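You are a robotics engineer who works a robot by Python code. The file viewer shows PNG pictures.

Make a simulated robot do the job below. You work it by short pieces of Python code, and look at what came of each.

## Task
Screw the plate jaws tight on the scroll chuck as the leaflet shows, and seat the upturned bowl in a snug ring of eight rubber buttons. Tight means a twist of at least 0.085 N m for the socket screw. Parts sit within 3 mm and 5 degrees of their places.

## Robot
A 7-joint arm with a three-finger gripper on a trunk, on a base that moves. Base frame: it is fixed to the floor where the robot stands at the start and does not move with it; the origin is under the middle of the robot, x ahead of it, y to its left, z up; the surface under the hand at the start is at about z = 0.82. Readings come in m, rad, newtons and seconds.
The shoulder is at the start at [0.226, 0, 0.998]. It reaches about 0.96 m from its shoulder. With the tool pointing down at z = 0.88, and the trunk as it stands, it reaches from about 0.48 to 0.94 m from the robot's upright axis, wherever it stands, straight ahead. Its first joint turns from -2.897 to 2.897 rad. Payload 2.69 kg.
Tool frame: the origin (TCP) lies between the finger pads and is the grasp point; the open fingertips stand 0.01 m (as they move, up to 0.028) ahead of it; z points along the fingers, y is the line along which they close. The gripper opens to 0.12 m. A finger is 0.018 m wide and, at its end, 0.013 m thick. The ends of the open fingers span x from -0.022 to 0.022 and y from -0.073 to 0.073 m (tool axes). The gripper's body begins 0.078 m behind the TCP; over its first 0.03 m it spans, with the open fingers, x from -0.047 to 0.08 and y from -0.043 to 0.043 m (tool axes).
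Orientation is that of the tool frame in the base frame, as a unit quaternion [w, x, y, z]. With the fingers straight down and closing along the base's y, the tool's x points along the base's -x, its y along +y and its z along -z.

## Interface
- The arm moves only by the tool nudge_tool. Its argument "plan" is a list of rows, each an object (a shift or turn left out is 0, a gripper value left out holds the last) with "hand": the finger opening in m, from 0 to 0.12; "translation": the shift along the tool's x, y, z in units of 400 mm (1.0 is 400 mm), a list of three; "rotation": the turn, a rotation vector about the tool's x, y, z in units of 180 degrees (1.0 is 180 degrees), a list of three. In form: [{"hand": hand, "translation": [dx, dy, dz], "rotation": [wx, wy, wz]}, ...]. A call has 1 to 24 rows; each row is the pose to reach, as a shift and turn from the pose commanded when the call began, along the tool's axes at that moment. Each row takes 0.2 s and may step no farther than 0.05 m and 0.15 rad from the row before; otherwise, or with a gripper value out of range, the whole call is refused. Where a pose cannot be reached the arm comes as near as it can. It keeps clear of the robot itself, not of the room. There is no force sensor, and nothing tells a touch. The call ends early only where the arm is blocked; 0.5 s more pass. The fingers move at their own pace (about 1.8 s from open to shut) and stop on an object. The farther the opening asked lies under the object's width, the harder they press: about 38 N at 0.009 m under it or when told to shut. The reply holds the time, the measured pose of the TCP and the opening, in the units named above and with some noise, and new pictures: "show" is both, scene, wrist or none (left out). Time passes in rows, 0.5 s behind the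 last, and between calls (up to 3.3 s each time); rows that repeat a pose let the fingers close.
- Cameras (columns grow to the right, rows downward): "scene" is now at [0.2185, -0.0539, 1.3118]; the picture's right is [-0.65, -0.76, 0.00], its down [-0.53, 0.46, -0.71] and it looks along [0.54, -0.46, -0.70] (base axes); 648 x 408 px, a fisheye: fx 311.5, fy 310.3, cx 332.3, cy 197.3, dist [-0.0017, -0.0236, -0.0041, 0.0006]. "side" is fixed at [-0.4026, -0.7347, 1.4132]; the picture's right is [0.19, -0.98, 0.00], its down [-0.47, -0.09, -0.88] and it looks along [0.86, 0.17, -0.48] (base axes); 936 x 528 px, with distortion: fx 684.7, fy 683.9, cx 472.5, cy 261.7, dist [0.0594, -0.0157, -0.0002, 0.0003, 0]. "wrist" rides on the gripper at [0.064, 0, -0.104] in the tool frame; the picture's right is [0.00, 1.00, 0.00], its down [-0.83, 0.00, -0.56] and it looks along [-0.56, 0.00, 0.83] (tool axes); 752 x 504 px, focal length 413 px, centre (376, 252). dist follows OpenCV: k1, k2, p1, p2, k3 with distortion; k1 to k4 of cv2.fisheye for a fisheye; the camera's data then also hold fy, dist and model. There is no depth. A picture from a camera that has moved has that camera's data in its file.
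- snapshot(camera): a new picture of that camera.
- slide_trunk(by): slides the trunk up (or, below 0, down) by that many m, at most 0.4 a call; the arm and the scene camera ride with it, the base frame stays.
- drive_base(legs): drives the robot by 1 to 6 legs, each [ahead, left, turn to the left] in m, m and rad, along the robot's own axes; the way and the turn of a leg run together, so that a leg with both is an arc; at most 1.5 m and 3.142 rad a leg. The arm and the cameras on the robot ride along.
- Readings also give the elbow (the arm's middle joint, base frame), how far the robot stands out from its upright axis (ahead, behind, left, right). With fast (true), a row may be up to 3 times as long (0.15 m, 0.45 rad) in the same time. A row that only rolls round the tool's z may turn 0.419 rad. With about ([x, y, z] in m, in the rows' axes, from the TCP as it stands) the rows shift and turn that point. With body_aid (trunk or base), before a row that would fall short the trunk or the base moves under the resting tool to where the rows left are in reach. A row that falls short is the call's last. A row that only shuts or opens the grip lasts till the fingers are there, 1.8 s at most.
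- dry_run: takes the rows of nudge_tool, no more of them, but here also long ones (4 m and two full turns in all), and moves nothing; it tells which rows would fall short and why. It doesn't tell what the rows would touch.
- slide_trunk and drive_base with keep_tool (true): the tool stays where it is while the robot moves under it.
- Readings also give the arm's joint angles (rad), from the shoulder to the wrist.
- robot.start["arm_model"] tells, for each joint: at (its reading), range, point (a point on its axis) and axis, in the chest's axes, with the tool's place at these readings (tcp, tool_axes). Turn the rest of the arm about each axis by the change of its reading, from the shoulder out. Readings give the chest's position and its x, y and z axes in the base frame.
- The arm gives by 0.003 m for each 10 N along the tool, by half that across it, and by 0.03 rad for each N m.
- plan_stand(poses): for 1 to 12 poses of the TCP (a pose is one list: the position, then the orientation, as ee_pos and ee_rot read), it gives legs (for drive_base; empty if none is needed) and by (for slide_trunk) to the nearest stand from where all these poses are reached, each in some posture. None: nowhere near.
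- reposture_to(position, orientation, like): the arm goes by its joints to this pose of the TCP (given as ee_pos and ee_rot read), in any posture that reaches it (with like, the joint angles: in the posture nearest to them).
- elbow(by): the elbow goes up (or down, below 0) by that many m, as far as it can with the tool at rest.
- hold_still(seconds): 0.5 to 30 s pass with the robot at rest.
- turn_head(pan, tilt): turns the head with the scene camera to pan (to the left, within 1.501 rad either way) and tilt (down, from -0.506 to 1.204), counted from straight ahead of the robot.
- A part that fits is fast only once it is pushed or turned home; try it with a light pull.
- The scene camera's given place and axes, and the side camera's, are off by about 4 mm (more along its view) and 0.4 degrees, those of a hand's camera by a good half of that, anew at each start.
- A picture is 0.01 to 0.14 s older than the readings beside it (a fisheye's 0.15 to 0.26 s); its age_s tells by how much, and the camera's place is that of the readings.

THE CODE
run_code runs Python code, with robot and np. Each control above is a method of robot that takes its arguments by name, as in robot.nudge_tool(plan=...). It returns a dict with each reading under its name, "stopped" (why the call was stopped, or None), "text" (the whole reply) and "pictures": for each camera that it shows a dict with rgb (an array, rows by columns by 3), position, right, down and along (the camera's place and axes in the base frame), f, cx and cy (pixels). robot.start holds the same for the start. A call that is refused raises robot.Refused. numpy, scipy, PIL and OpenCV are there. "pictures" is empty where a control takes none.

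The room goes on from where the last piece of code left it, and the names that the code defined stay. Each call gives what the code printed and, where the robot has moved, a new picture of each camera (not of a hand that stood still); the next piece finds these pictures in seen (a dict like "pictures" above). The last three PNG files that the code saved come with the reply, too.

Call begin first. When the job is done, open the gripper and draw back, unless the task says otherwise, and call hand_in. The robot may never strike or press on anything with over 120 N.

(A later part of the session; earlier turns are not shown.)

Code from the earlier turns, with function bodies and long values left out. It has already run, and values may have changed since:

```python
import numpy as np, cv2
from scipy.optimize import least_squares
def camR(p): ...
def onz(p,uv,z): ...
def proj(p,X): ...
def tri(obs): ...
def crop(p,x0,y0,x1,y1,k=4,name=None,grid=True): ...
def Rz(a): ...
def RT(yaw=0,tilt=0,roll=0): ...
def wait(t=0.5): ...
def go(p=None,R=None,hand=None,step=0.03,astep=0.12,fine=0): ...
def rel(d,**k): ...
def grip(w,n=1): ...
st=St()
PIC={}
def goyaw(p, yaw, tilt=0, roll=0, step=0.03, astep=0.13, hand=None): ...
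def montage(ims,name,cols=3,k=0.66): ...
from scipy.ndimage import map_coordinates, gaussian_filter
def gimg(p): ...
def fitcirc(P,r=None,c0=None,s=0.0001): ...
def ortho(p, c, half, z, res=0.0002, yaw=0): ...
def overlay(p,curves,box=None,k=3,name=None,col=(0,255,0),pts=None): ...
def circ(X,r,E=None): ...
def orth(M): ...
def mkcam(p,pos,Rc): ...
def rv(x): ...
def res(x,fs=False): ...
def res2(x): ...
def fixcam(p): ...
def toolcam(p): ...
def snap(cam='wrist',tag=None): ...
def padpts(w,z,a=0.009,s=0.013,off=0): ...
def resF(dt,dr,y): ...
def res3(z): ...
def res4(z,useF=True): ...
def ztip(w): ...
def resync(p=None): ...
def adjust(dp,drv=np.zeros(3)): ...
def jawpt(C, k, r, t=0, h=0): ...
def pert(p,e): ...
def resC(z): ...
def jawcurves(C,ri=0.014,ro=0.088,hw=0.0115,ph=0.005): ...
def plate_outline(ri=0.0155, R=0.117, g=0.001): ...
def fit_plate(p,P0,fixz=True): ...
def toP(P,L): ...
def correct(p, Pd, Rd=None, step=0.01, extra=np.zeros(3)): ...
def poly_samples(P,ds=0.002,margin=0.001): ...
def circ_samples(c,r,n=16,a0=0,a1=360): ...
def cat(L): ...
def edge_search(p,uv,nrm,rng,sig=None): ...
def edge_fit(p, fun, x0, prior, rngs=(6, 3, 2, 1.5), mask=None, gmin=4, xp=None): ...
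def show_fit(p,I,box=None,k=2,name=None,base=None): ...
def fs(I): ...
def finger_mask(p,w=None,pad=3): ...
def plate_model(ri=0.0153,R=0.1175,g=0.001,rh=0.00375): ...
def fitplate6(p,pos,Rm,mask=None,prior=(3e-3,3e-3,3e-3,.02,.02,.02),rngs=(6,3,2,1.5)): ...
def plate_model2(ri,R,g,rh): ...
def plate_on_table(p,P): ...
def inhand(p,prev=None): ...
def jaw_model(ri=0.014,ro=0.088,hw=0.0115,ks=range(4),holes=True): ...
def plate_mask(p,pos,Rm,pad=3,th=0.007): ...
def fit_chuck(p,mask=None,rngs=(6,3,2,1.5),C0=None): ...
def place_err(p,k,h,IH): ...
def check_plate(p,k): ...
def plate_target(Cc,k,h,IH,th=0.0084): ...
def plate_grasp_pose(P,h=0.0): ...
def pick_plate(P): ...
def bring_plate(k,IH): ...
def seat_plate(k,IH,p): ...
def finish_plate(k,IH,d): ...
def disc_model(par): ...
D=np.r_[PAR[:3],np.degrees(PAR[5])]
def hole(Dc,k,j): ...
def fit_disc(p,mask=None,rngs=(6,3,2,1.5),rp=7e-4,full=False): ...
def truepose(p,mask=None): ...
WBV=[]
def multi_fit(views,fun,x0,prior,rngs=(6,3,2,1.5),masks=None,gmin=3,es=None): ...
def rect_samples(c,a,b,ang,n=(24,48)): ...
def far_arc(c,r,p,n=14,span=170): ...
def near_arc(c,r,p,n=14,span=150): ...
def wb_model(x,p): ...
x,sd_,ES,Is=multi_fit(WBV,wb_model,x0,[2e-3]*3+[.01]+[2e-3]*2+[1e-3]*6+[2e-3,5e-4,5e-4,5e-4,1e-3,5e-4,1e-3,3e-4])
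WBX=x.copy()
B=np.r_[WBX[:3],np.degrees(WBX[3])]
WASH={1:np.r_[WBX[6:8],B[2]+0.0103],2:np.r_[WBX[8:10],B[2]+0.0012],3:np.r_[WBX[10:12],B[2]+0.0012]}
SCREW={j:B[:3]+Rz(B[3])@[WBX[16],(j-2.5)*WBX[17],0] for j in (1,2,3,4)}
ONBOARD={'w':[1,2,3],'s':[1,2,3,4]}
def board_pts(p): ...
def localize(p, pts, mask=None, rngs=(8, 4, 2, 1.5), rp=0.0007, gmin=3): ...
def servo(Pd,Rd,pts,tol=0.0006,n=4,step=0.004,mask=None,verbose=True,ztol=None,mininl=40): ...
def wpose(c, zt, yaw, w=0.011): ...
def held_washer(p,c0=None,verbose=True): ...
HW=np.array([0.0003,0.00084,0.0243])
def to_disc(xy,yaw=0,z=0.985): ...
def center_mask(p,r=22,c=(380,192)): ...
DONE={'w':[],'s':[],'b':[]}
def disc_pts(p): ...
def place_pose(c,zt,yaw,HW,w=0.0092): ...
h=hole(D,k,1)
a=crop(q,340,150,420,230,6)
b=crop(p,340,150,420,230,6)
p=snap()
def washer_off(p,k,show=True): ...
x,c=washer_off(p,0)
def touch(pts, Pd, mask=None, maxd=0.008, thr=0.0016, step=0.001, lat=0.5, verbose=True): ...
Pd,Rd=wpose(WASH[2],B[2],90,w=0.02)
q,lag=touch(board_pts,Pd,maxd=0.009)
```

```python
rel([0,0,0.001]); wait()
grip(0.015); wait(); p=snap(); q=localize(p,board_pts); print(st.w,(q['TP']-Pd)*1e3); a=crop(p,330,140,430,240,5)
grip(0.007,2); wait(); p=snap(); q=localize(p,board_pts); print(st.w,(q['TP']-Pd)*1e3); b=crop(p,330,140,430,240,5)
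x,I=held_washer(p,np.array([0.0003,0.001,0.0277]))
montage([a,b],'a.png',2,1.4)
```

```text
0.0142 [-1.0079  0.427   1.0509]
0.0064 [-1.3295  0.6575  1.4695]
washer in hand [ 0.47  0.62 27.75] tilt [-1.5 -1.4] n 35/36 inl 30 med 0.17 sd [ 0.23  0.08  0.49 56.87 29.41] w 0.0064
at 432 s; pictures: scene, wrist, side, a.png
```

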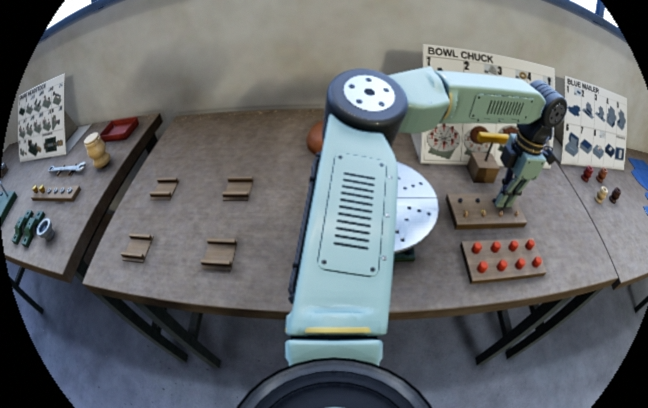

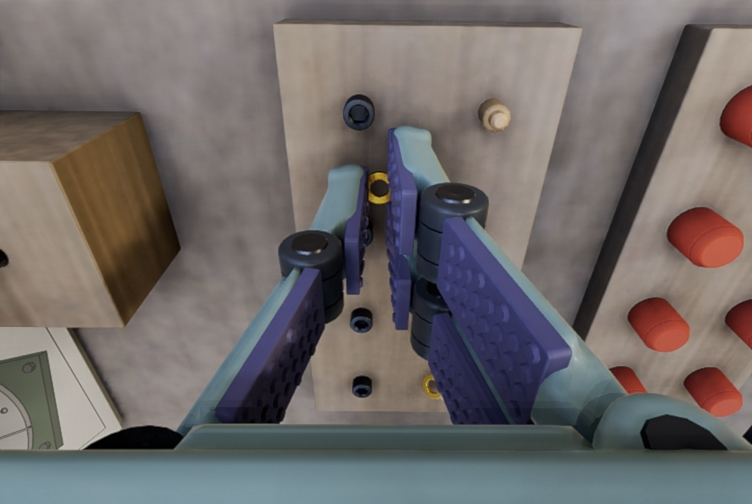

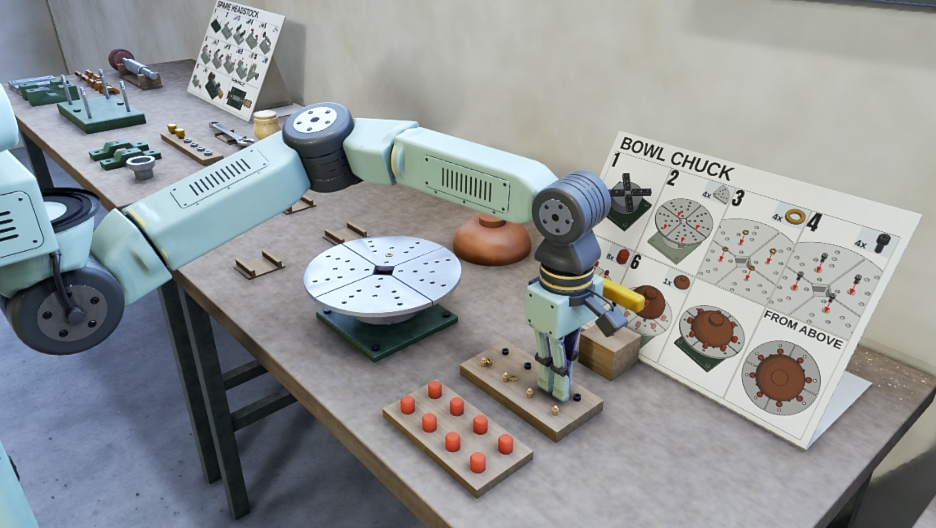

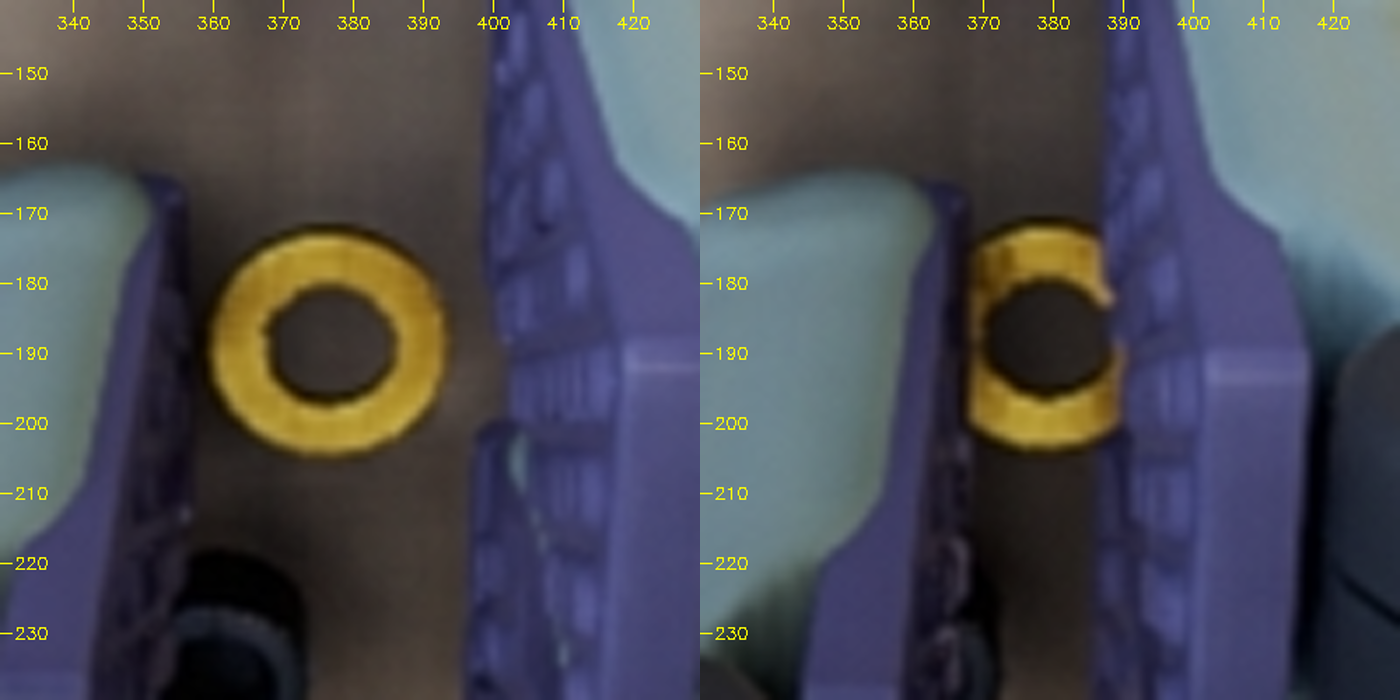

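```python
rel([0,0,0.003]); wait(); p=snap(); q=localize(p,board_pts); print(st.w,(q['TP']-Pd)*1e3); a=crop(p,330,140,430,240,5)
x,I=held_washer(p,np.array([0.0003,0.001,0.029]))
montage([b,a],'a.png',2,1.4)
```

```text
0.0066 [-1.4073  0.2784  2.8026]
washer in hand [ 0.1   0.63 28.99] tilt [-1.  -1.6] n 35/36 inl 32 med 0.16 sd [ 0.23  0.07  0.49 52.71 29.99] w 0.0066
at 433 s; pictures: scene, wrist, side, a.png
```

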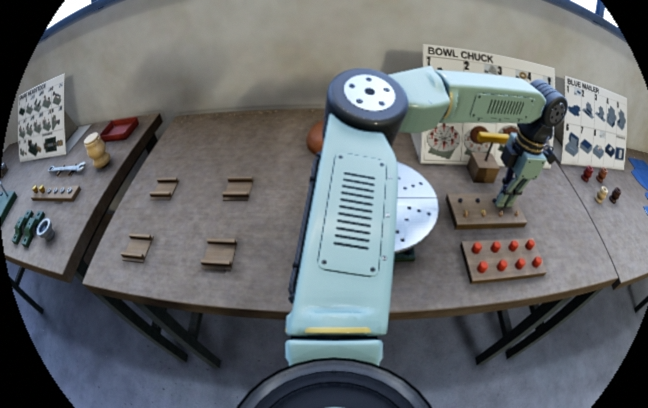

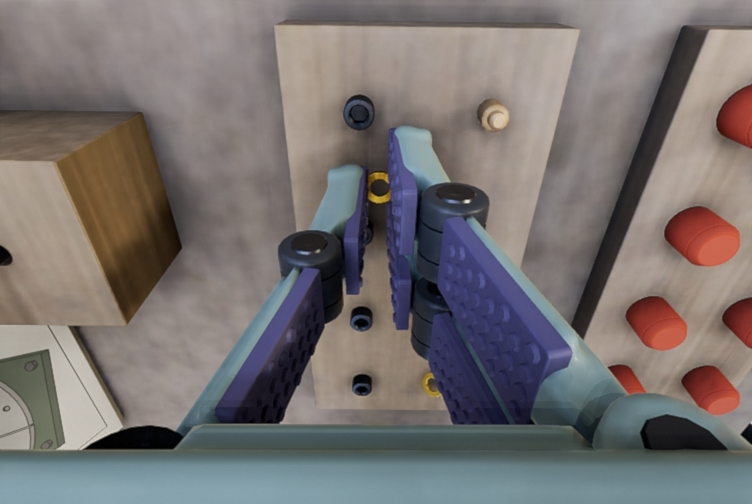

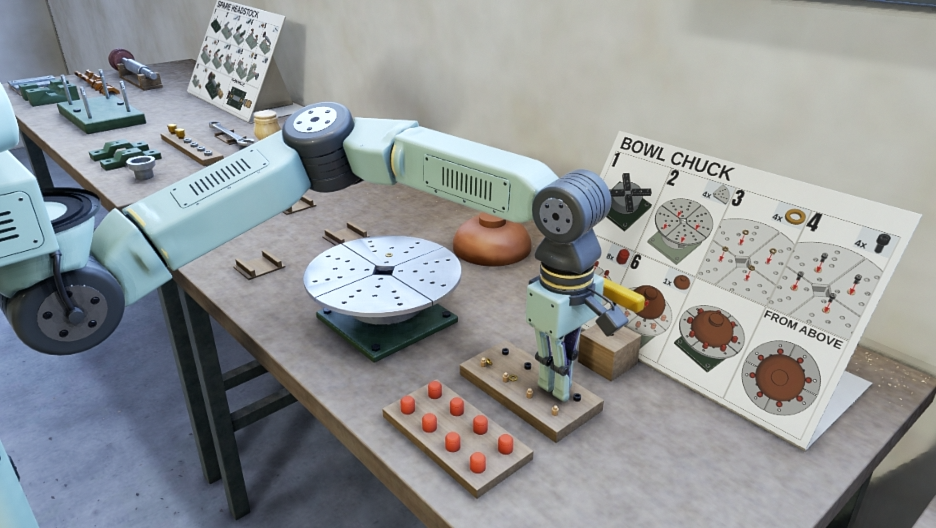

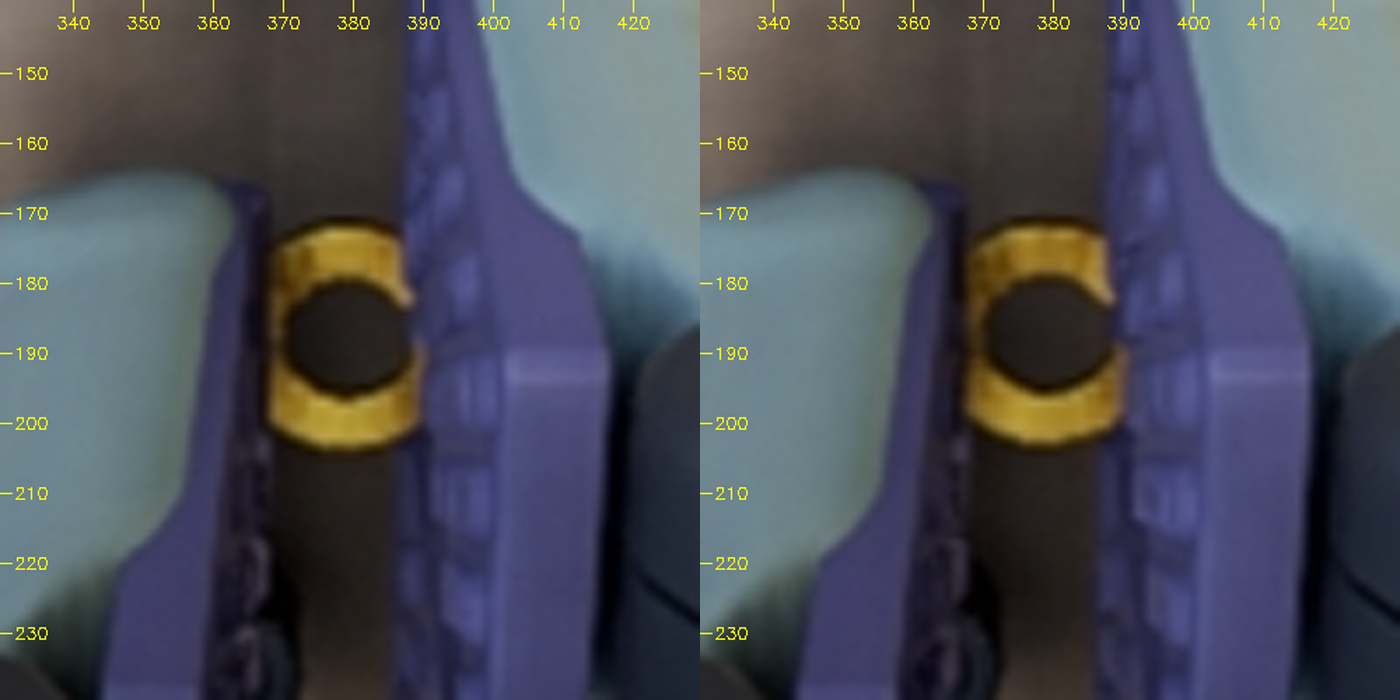

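```python
rel([0,0,0.003]); wait(); p=snap(); q=localize(p,board_pts); print(st.w,(q['TP']-Pd)*1e3); c=crop(p,330,140,430,240,5)
x,I=held_washer(p,np.array([0.0003,0.001,0.0277]))
montage([a,c],'a.png',2,1.4)
```

```text
0.0066 [-0.4269  0.2482  6.0189]
washer in hand [ 1.69  1.12 27.8 ] tilt [-1.2  7. ] n 30/36 inl 20 med 0.51 sd [ 0.25  0.09  0.49 58.92 37.23] w 0.0066
at 434 s; pictures: scene, wrist, side, a.png
```

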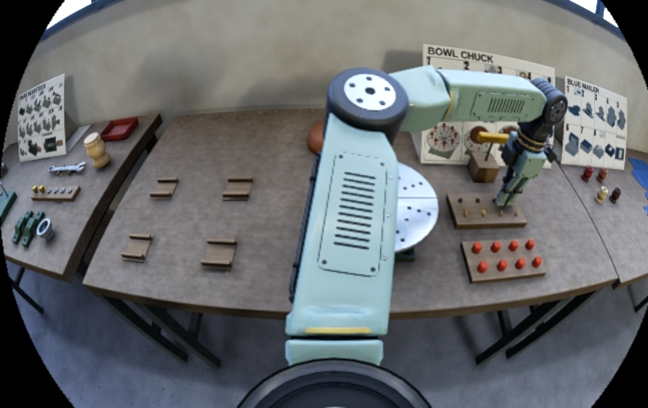

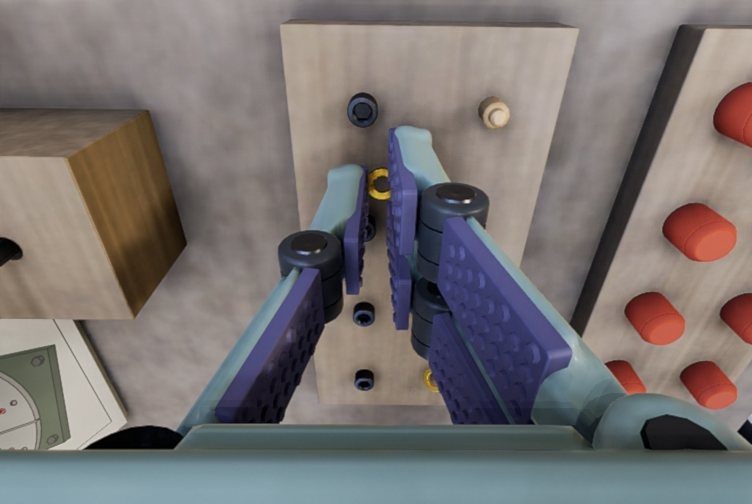

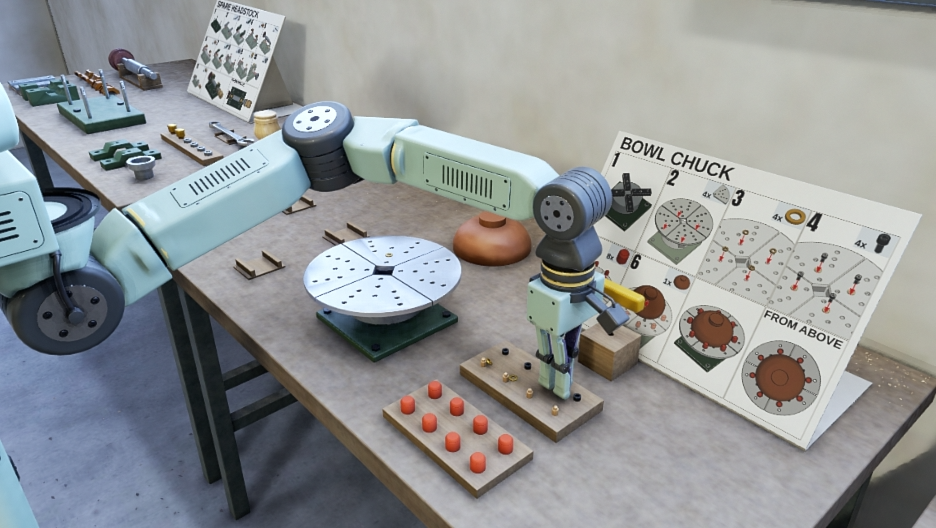

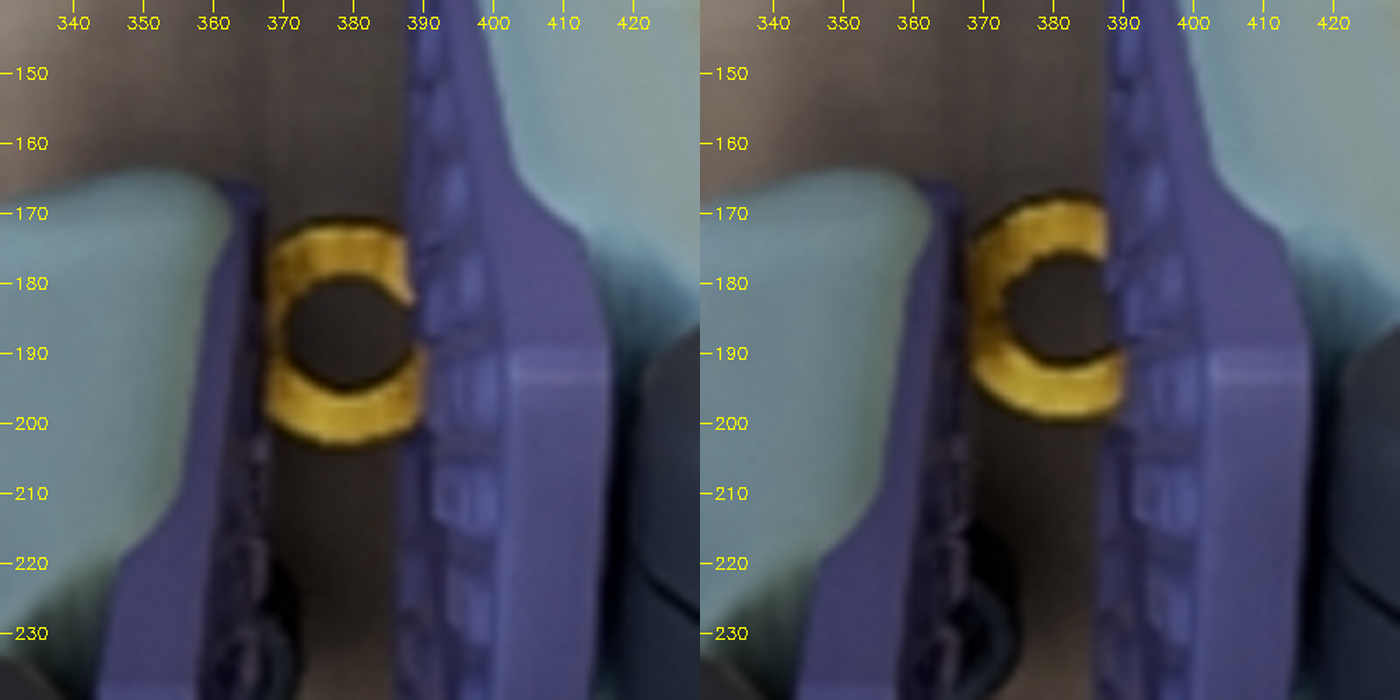

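```python
def flowpose(q0,p,pts3,mask=None):
    # pose of picture p from texture flow against the localized picture q0 (points on known surfaces)
    m=finger_mask(q0,pad=12)|finger_mask(p,pad=12); uv=proj(q0,pts3); ok=(uv[:,0]>12)&(uv[:,0]<740)&(uv[:,1]>12)&(uv[:,1]<410)
    ii=np.clip(np.round(uv).astype(int),0,[751,503]); ok&=~m[ii[:,1],ii[:,0]]; uv=uv[ok].astype(np.float32); X=pts3[ok]
    def hp(r):
        g=np.log(gimg(r)+5); g=gaussian_filter(g,0.8)-gaussian_filter(g,6); return np.clip(128+g*300,0,255).astype(np.uint8)
    pp=mkcam(p,p['position']+q0['e'][:3],camR(p))
    u2,s,_=cv2.calcOpticalFlowPyrLK(hp(q0),hp(p),uv,proj(pp,X).astype(np.float32),winSize=(21,21),maxLevel=2,flags=cv2.OPTFLOW_USE_INITIAL_FLOW)
    s=s.ravel()>0
    o=least_squares(lambda e:np.r_[(proj(pert(p,e),X[s])-u2[s]).ravel()/0.3,(e[3:]-q0['e'][3:])/7e-4],q0['e'],loss='cauchy',x_scale=1e-3); x=o.x
    q=pert(p,x); q['TR']=rv(x[3:])@p['TR']; q['TP']=q['position']+rv(x[3:])@(p['TP']-p['position']); q['e']=x; q['res']=np.median(abs(o.fun))*.3; return q
BP=np.vstack([rect_samples(B[:3],WBX[4],WBX[5],B[3],(8,16))[0]]+[B[:3]+Rz(B[3])@[a,b,0] for a in (-.035,0,.035) for b in np.arange(-.08,.081,.02)]+[SCREW[j]+[0,0,0.004] for j in SCREW]*3)
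def find_washer(q,c,rngs=(8,4,2,1.5),mask=None,prior=2e-3):
    X,T_=cat([circ_samples([0,0,0],0.00585,32),circ_samples([0,0,0],0.00335,20)])
    x,I=edge_fit(q,lambda x:(q,c+[x[0],x[1],0]+X,T_),[0,0],[prior]*2,rngs=rngs,mask=mask); return c+[x[0],x[1],0],I
grip(0.016); wait(); q=localize(snap(),board_pts); c,I=find_washer(q,WASH[2]); print((c-WASH[2])*1e3,fs(I)); WASH[2]=c
Pd,Rd=wpose(WASH[2],B[2],90,w=0.02); print((q['TP']-Pd)*1e3)
rel([0,0,-0.005]); wait(); q0=localize(snap(),board_pts); print((q0['TP']-Pd)*1e3)
rel([0,0,-0.002]); wait(); q=flowpose(q0,snap(),BP); print((q['TP']-Pd)*1e3,q['res'])
ims=[]
for w in (0.0125,0.0095):
    grip(w,2); wait(); q=flowpose(q0,snap(),BP); c,I=find_washer(q,WASH[2],mask=finger_mask(q,pad=0))
    print(w,st.w,np.round((q['TP']-Pd)*1e3,2),'washer',np.round((c-WASH[2])*1e3,2),round(q['res'],2)); ims.append(crop(q,340,150,420,230,7))
montage(ims,'a.png',2,1)
```

```text
[-1.2848  0.1112  0.    ] n 52/52 inl 51 med 0.16 sd [0.05 0.05]
[1.0837 0.1953 5.9968]
[0.9705 0.2694 1.9912]
[0.8478 0.8011 1.0149] 0.16066981583037435
0.0125 0.0123 [0.81 1.02 0.82] washer [0.02 0.05 0.  ] 0.22
0.0095 0.0092 [0.64 1.14 0.89] washer [0.76 0.94 0.  ] 0.19
at 440 s; pictures: scene, wrist, side, a.png
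```

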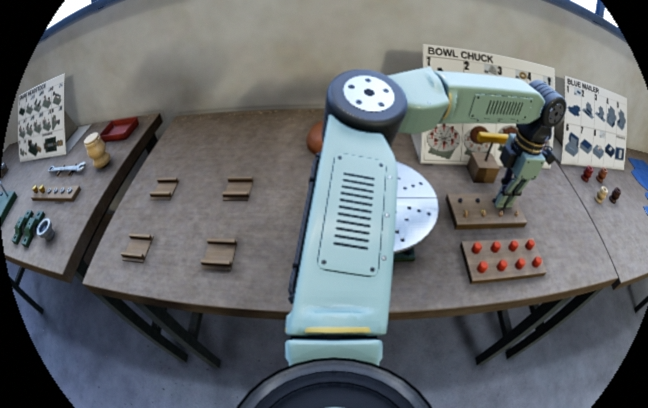

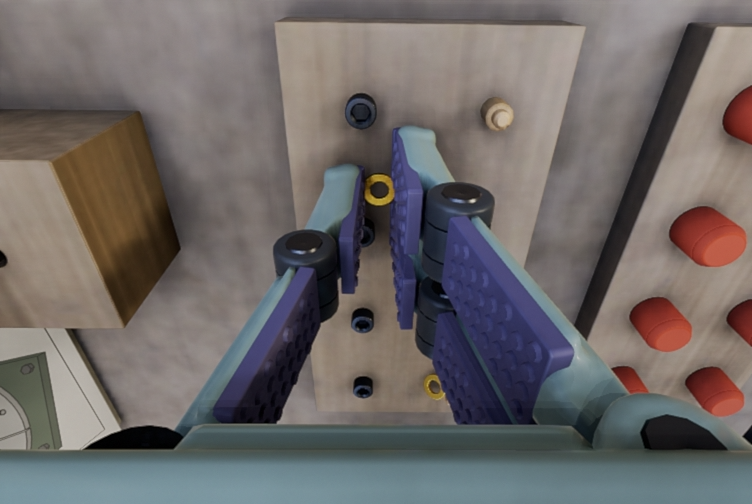

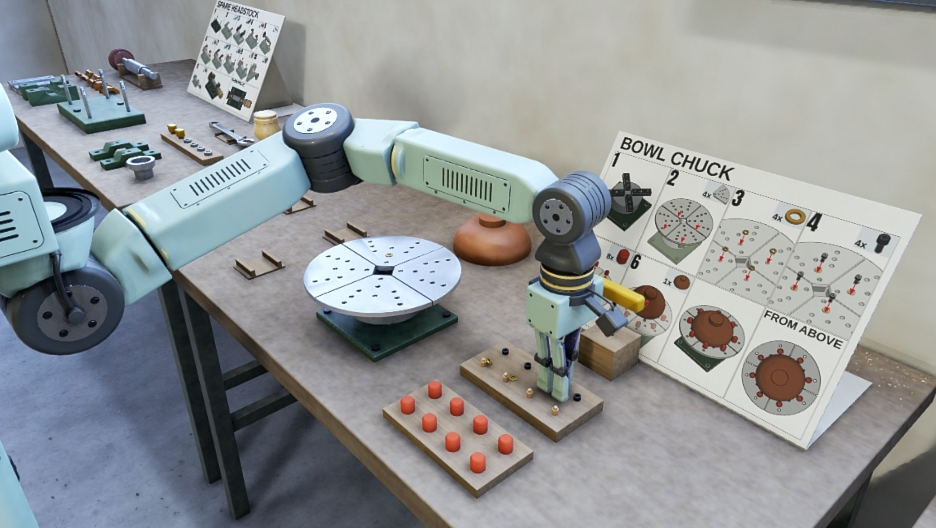

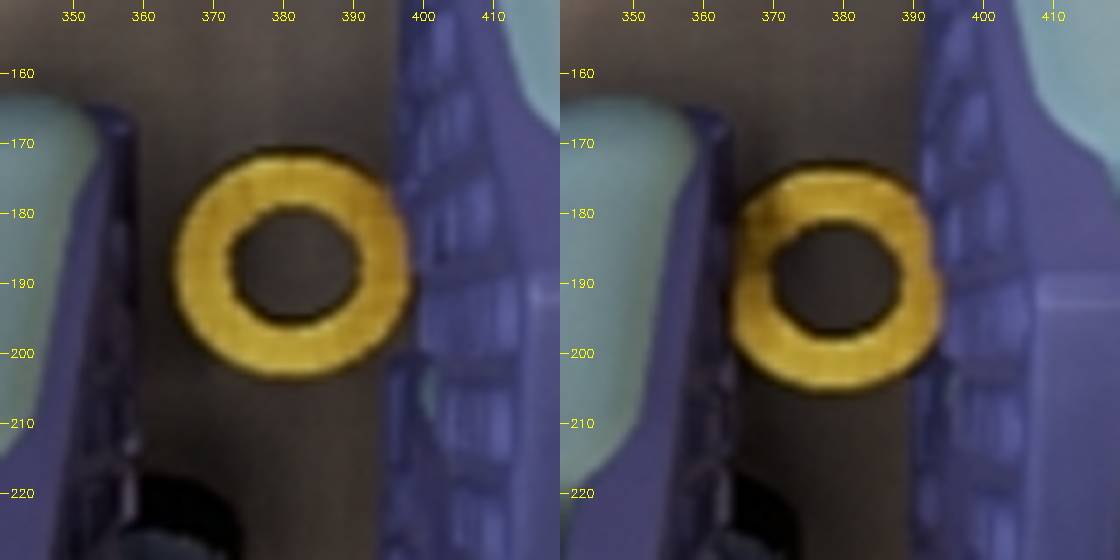

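```python
ims=[ims[-1]]
for i in range(3):
    rel([0,0,0.002]); wait(); q=localize(snap(),board_pts); x,I=held_washer(q,np.array([0.0003,0.001,0.027])); print(np.round((q['TP']-Pd)*1e3,2)); ims.append(crop(q,340,150,420,230,7))
montage(ims,'a.png',4,0.7)
```

```text
washer in hand [-0.02  0.75 27.01] tilt [-0.1 -1.5] n 36/36 inl 33 med 0.14 sd [ 0.23  0.07  0.48 49.58 28.25] w 0.0092
[0.6  0.34 1.36]
washer in hand [ 1.07  0.72 27.1 ] tilt [-0.3  2. ] n 35/36 inl 32 med 0.18 sd [ 0.23  0.07  0.49 45.45 25.28] w 0.0092
[0.65 0.23 3.88]
washer in hand [ 0.76  1.36 27.14] tilt [ 3.9 19.5] n 29/36 inl 20 med 0.29 sd [ 0.24  0.09  0.49 38.25 21.3 ] w 0.0092
[0.63 0.25 5.84]
at 443 s; pictures: scene, wrist, side, a.png
```

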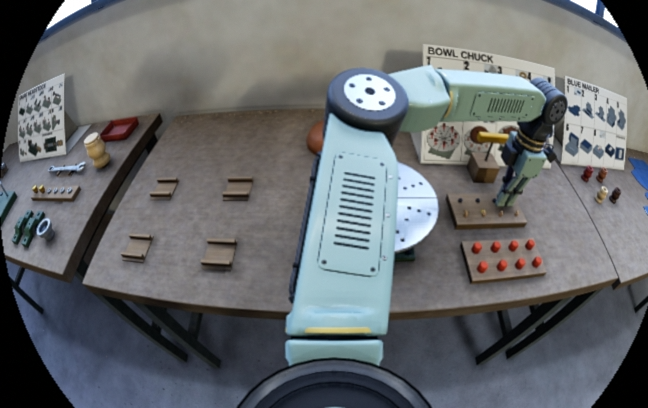

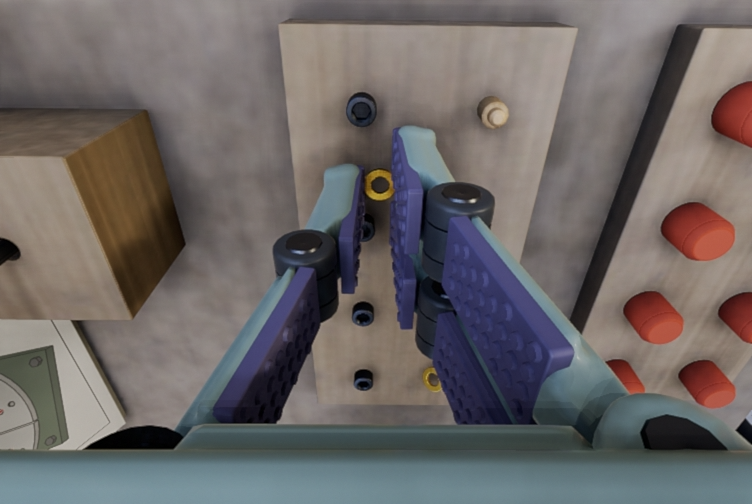

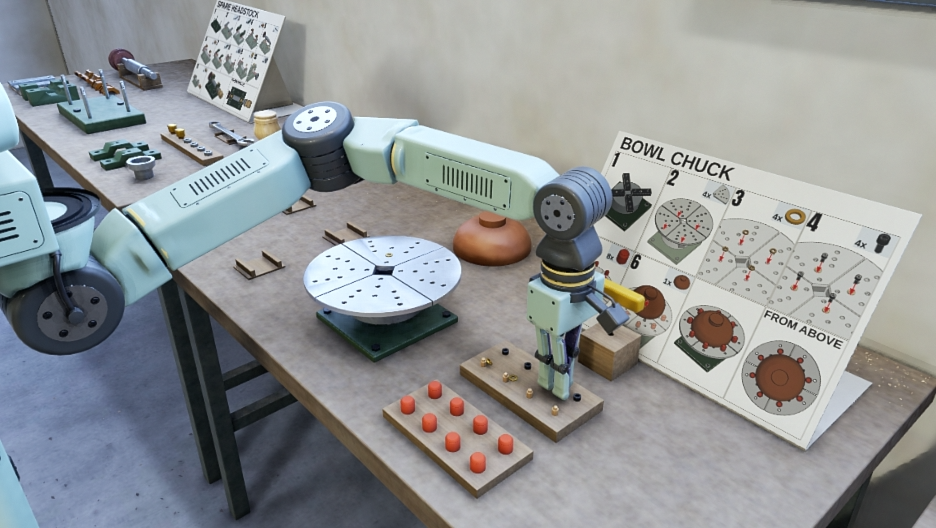

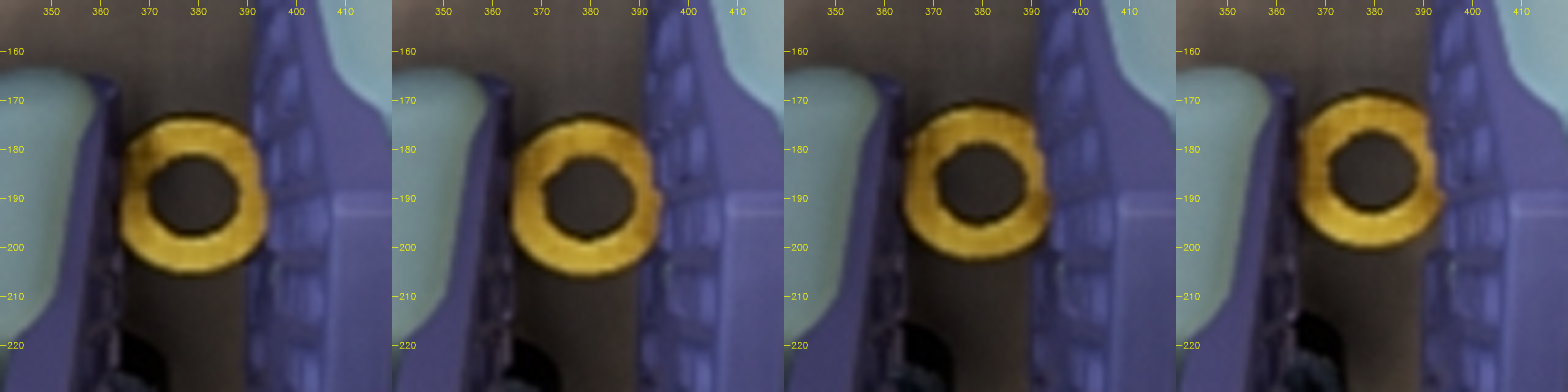

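```python
p=PIC['bb1']
print(onz(p,[(196,67),(560,71.5),(531,239.5),(221,235)],B[2]))
print(onz(p,[(240,118),(332,119),(423,120.5),(513.5,121.5),(252,205),(335,206.5),(417.5,208),(500.5,209)],B[2]+0.02))
b1=tri([(WBV[2],(669,97)),(p,(417.5,208))]);print(b1)
b2=tri([(WBV[3],(652,134)),(p,(335,206.5))]);print(b2)
print(tri([(WBV[4],(73,77)),(p,(335,206.5))]))
q=localize(snap(),board_pts); c,I=find_washer(q,WASH[2],mask=finger_mask(q,pad=0)); WASH[2]=c; print(c,fs(I))
PEG={j:B[:3]+Rz(B[3])@[-0.0221,(j-2.5)*WBX[17],0] for j in (1,2,3,4)}
print(PEG)
overlay(pert(WBV[1],ES[1]),[circ(PEG[j]+[0,0,h],r) for j in PEG for h,r in ((0,0.0042),(0.0087,0.0042),(0.013,0.0024))],(250,130,560,210),5,'a.png')
```

```text
[[ 0.4863 -0.4257  0.8365]
 [ 0.4877 -0.2498  0.8365]
 [ 0.5755 -0.2501  0.8365]
 [ 0.5736 -0.4267  0.8365]]
[[ 0.5077 -0.4011  0.8565]
 [ 0.5079 -0.3588  0.8565]
 [ 0.5084 -0.317   0.8565]
 [ 0.5087 -0.2754  0.8565]
 [ 0.5494 -0.4006  0.8565]
 [ 0.5499 -0.359   0.8565]
 [ 0.5505 -0.3176  0.8565]
 [ 0.5509 -0.276   0.8565]]
(array([ 0.5556, -0.3064,  0.8735]), [array([ 10.1, -65.6]), array([26.7, 21.8])])
(array([ 0.5536, -0.3603,  0.8451]), [array([-0.1,  0.1]), array([-0.1, -0.1])])
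(array([ 0.555 , -0.3704,  0.8759]), [array([ -5.9, -70. ]), array([-28.1,  23.2])])
[ 0.6748 -0.378   0.8377] n 39/39 inl 38 med 0.19 sd [0.07 0.05]
{1: array([ 0.6388, -0.4051,  0.8365]), 2: array([ 0.639 , -0.361 ,  0.8365]), 3: array([ 0.6392, -0.317 ,  0.8365]), 4: array([ 0.6394, -0.2729,  0.8365])}
at 443 s; pictures: a.png
```

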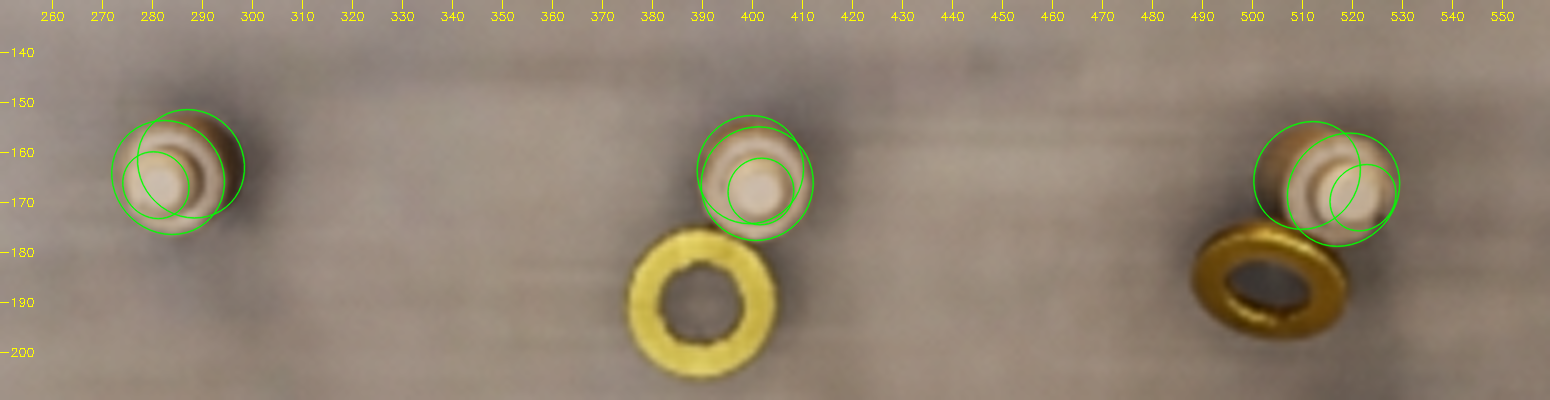

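```python
ZC=0.0016   # the rounded tips meet a surface this much before the pad corner does
def look_board(j=None):
    wait(); q=localize(snap(),board_pts); assert q['I']['inl']>50 and np.linalg.norm(q['e'][:3])<0.004
    return q
def settle_down(q,zc,pre=0.0003):
    # from free air: go down a whole number of millimetres so that the load is between pre and pre+1 mm
    n=np.ceil((q['TP'][2]-zc+pre)*1e3); rel([0,0,-n*1e-3],step=0.002)
def thumb_pose(face,zt,yaw,w):
    R=RT(yaw); return np.array([face[0],face[1],zt+ztip(w)])+R@[0,w/2+0.0002,0],R
def track_washer(j,q,guess,rngs=(10,5,2,1.5)):
    g=np.r_[guess[:2],B[2]+0.0012]; u=proj(q,g); im=q['rgb'].astype(int)
    yel=(im[...,0]-im[...,2]>60)&(im[...,1]-im[...,2]>50)&(im[...,1]>0.7*im[...,0]); Y,X=np.nonzero(yel); k=np.hypot(X-u[0],Y-u[1])<32
    if k.sum()>40: g=onz(q,np.array([X[k].mean(),Y[k].mean()]),g[2])
    c,I=find_washer(q,g,rngs,mask=finger_mask(q,pad=0)); print('washer',j,c,fs(I))
    if I['inl']>20: WASH[j]=c
    return c
ONBOARD['w']=[3]
rel([0,0,0.018],step=0.006); grip(0.056)
V=-0.3825
Pd,Rd=thumb_pose([0.6835,V],B[2]+0.018,90,0.056); go(Pd+st.cp*0,Rd,step=0.01); q,d=servo(Pd,Rd,board_pts,tol=0.0008)
rel([0,0,-0.013],step=0.004); q=look_board(); settle_down(q,B[2]+ZC+ztip(0.056)); q=look_board(); print(q['TP']-Pd)
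rel([-0.010,0,0],step=0.002); q=look_board(); print(q['TP']-Pd); track_washer(2,q,[0.6675,-0.378]); a=crop(q,230,110,480,280,3)
montage([a],'a.png',1,1.5)
```

```text
servo need [-0.08  0.11 -0.22] [ 0.09  0.01 -0.02] inl 204 / 234 e [0.  0.5 0.1]
[ 0.0002 -0.0003 -0.0171]
[-0.0109  0.0012 -0.017 ]
washer 2 [ 0.6671 -0.3781  0.8377] n 46/46 inl 46 med 0.16 sd [0.05 0.05]
at 451 s; pictures: scene, wrist, side, a.png
```

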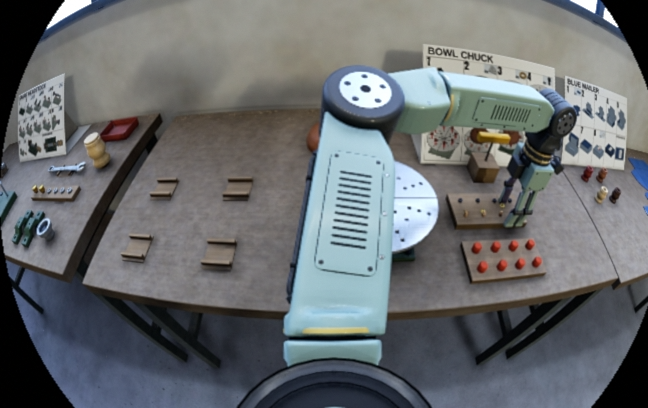

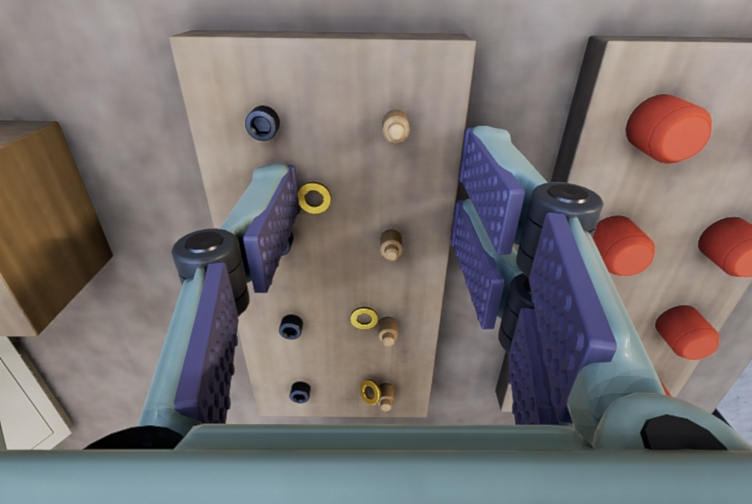

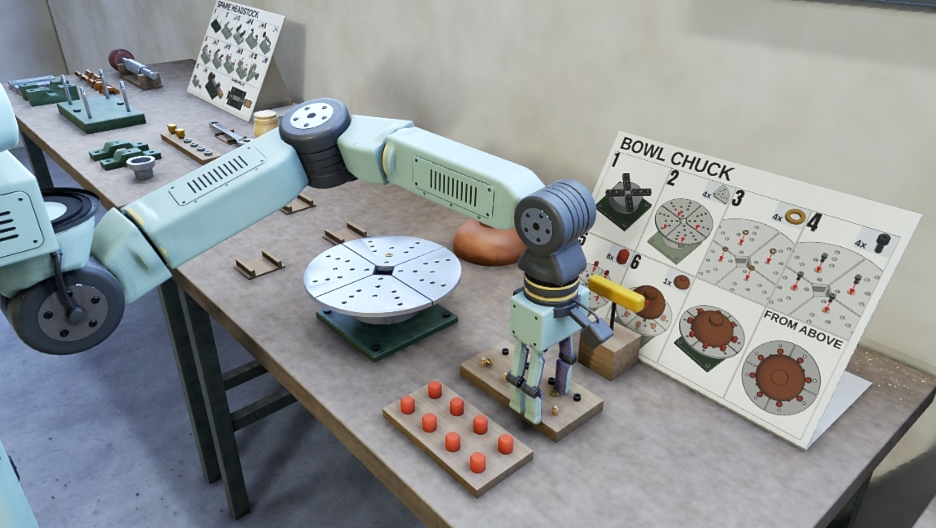

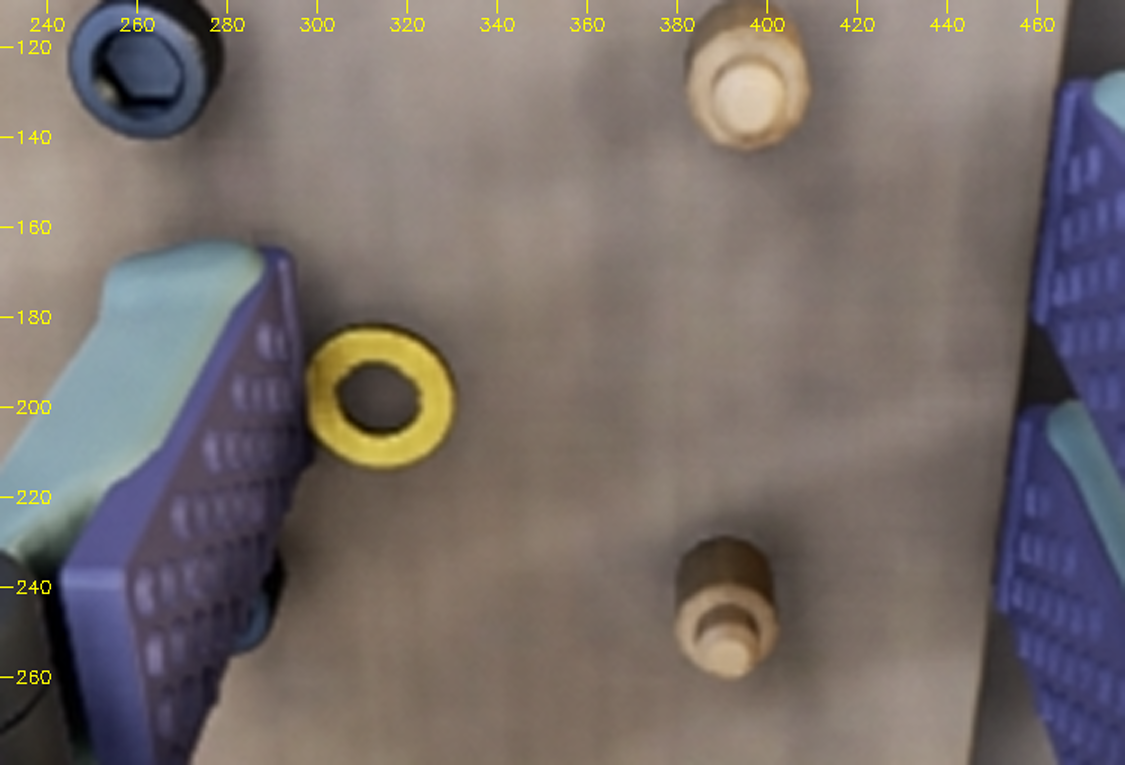

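```python
def state(j,guess):
    q=look_board(); w=st.w; face=q['TP']-q['TR']@[0,w/2+0.0002,0]
    print('w',w,'face',face[:2],'tip above board %.2f'%((q['TP'][2]-ztip(w)-B[2])*1e3)); track_washer(j,q,guess); return q,face
rel([-0.012,0,0],step=0.002); q,f=state(2,[0.655,-0.378])
rel([0,0,0.001]); grip(0.036); q,f=state(2,[0.645,-0.378])
rel([-0.012,0,0],step=0.002); q,f=state(2,[0.633,-0.378])
grip(0.022); q,f=state(2,[0.626,-0.378])
crop(q,280,110,480,280,5,'a.png')
```

```text
w 0.0562 face [ 0.6617 -0.3813] tip above board 1.28
washer 2 [ 0.6563 -0.3781  0.8377] n 47/47 inl 47 med 0.15 sd [0.05 0.05]
w 0.036 face [ 0.6517 -0.3813] tip above board 2.58
washer 2 [ 0.6495 -0.3787  0.8377] n 35/35 inl 35 med 0.18 sd [0.07 0.06]
w 0.036 face [ 0.639  -0.3814] tip above board 2.73
washer 2 [ 0.6384 -0.3783  0.8377] n 15/30 inl 9 med 0.47 sd [0.13 0.13]
w 0.0219 face [ 0.632  -0.3818] tip above board 3.31
washer 2 [ 0.6331 -0.3781  0.8377] n 10/22 inl 9 med 0.27 sd [0.14 0.15]
at 459 s; pictures: scene, wrist, side, a.png
```

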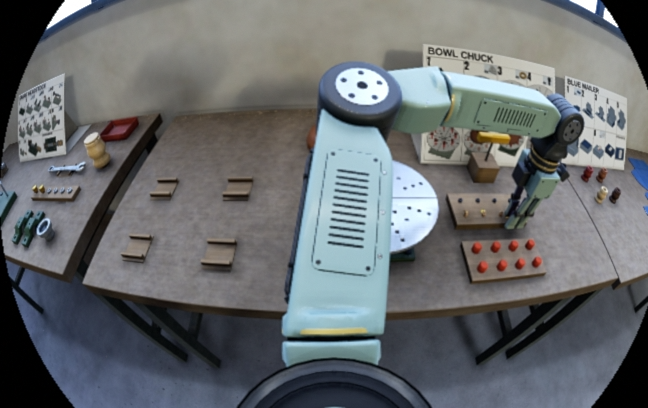

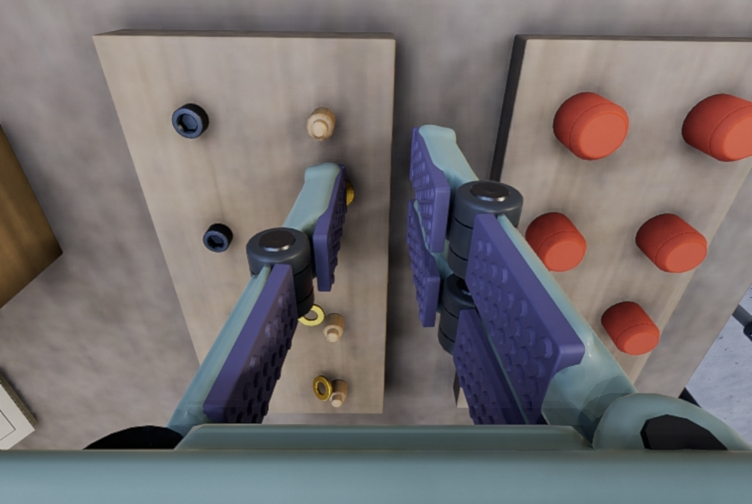

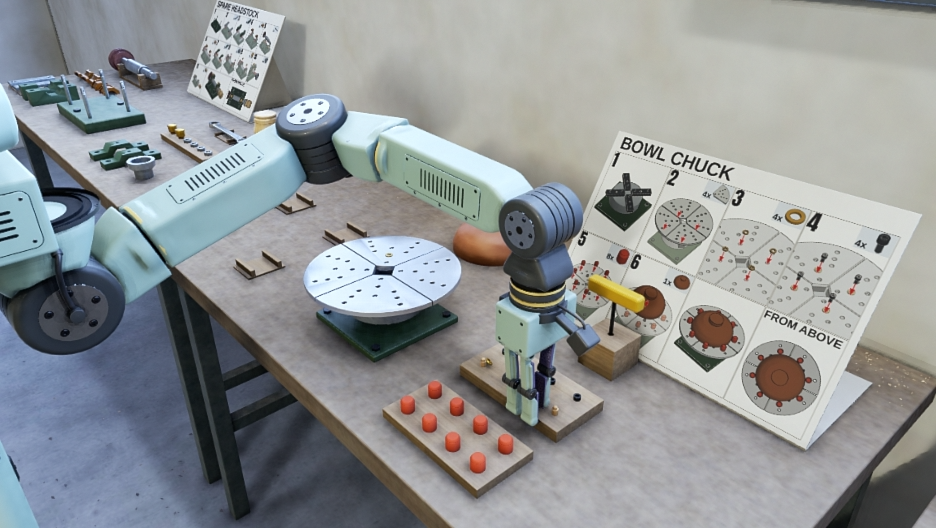

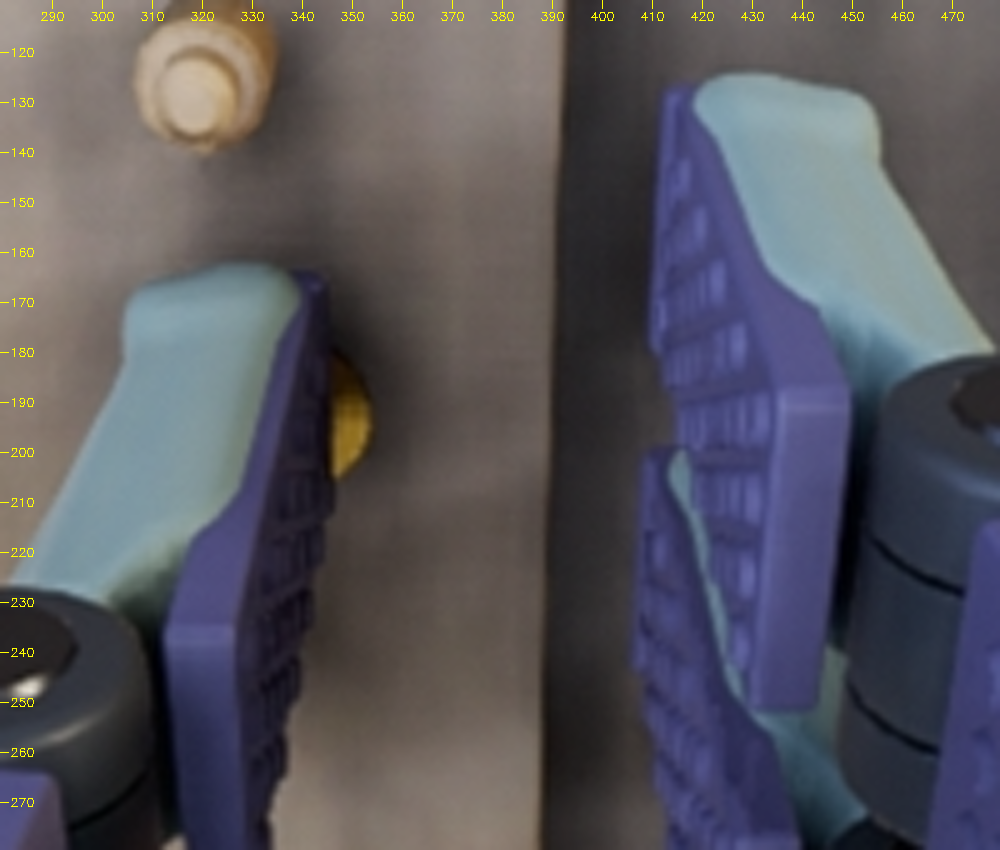

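```python
rel([0,0,0.004],step=0.002); rel([0.011,0,0],step=0.004); grip(0.026); q,f=state(2,[0.6355,-0.378])
Pd,Rd=thumb_pose([WASH[2][0]+0.0085,-0.381],B[2]+0.006,90,0.026); q,d=servo(Pd,Rd,board_pts,tol=0.0008,ztol=0.0015)
settle_down(q,B[2]+0.0012+ztip(0.026)); q,f=state(2,WASH[2]); crop(q,280,110,480,280,5,'a.png')
```

```text
w 0.0259 face [ 0.646  -0.3824] tip above board 4.90
washer 2 [ 0.6352 -0.3794  0.8377] n 52/52 inl 52 med 0.13 sd [0.05 0.05]
  servo need [-2.23  1.41  1.08] [ 0.07 -0.1  -0.05] inl 113 / 135 e [0.6 1.8 0.1]
  servo need [ 0.43  0.32 -0.65] [ 0.09 -0.13 -0.01] inl 120 / 139 e [0.2 2.6 0.2]
w 0.0259 face [ 0.6433 -0.3804] tip above board 1.69
washer 2 [ 0.6352 -0.3793  0.8377] n 52/52 inl 52 med 0.11 sd [0.05 0.05]
at 465 s; pictures: scene, wrist, side, a.png
```

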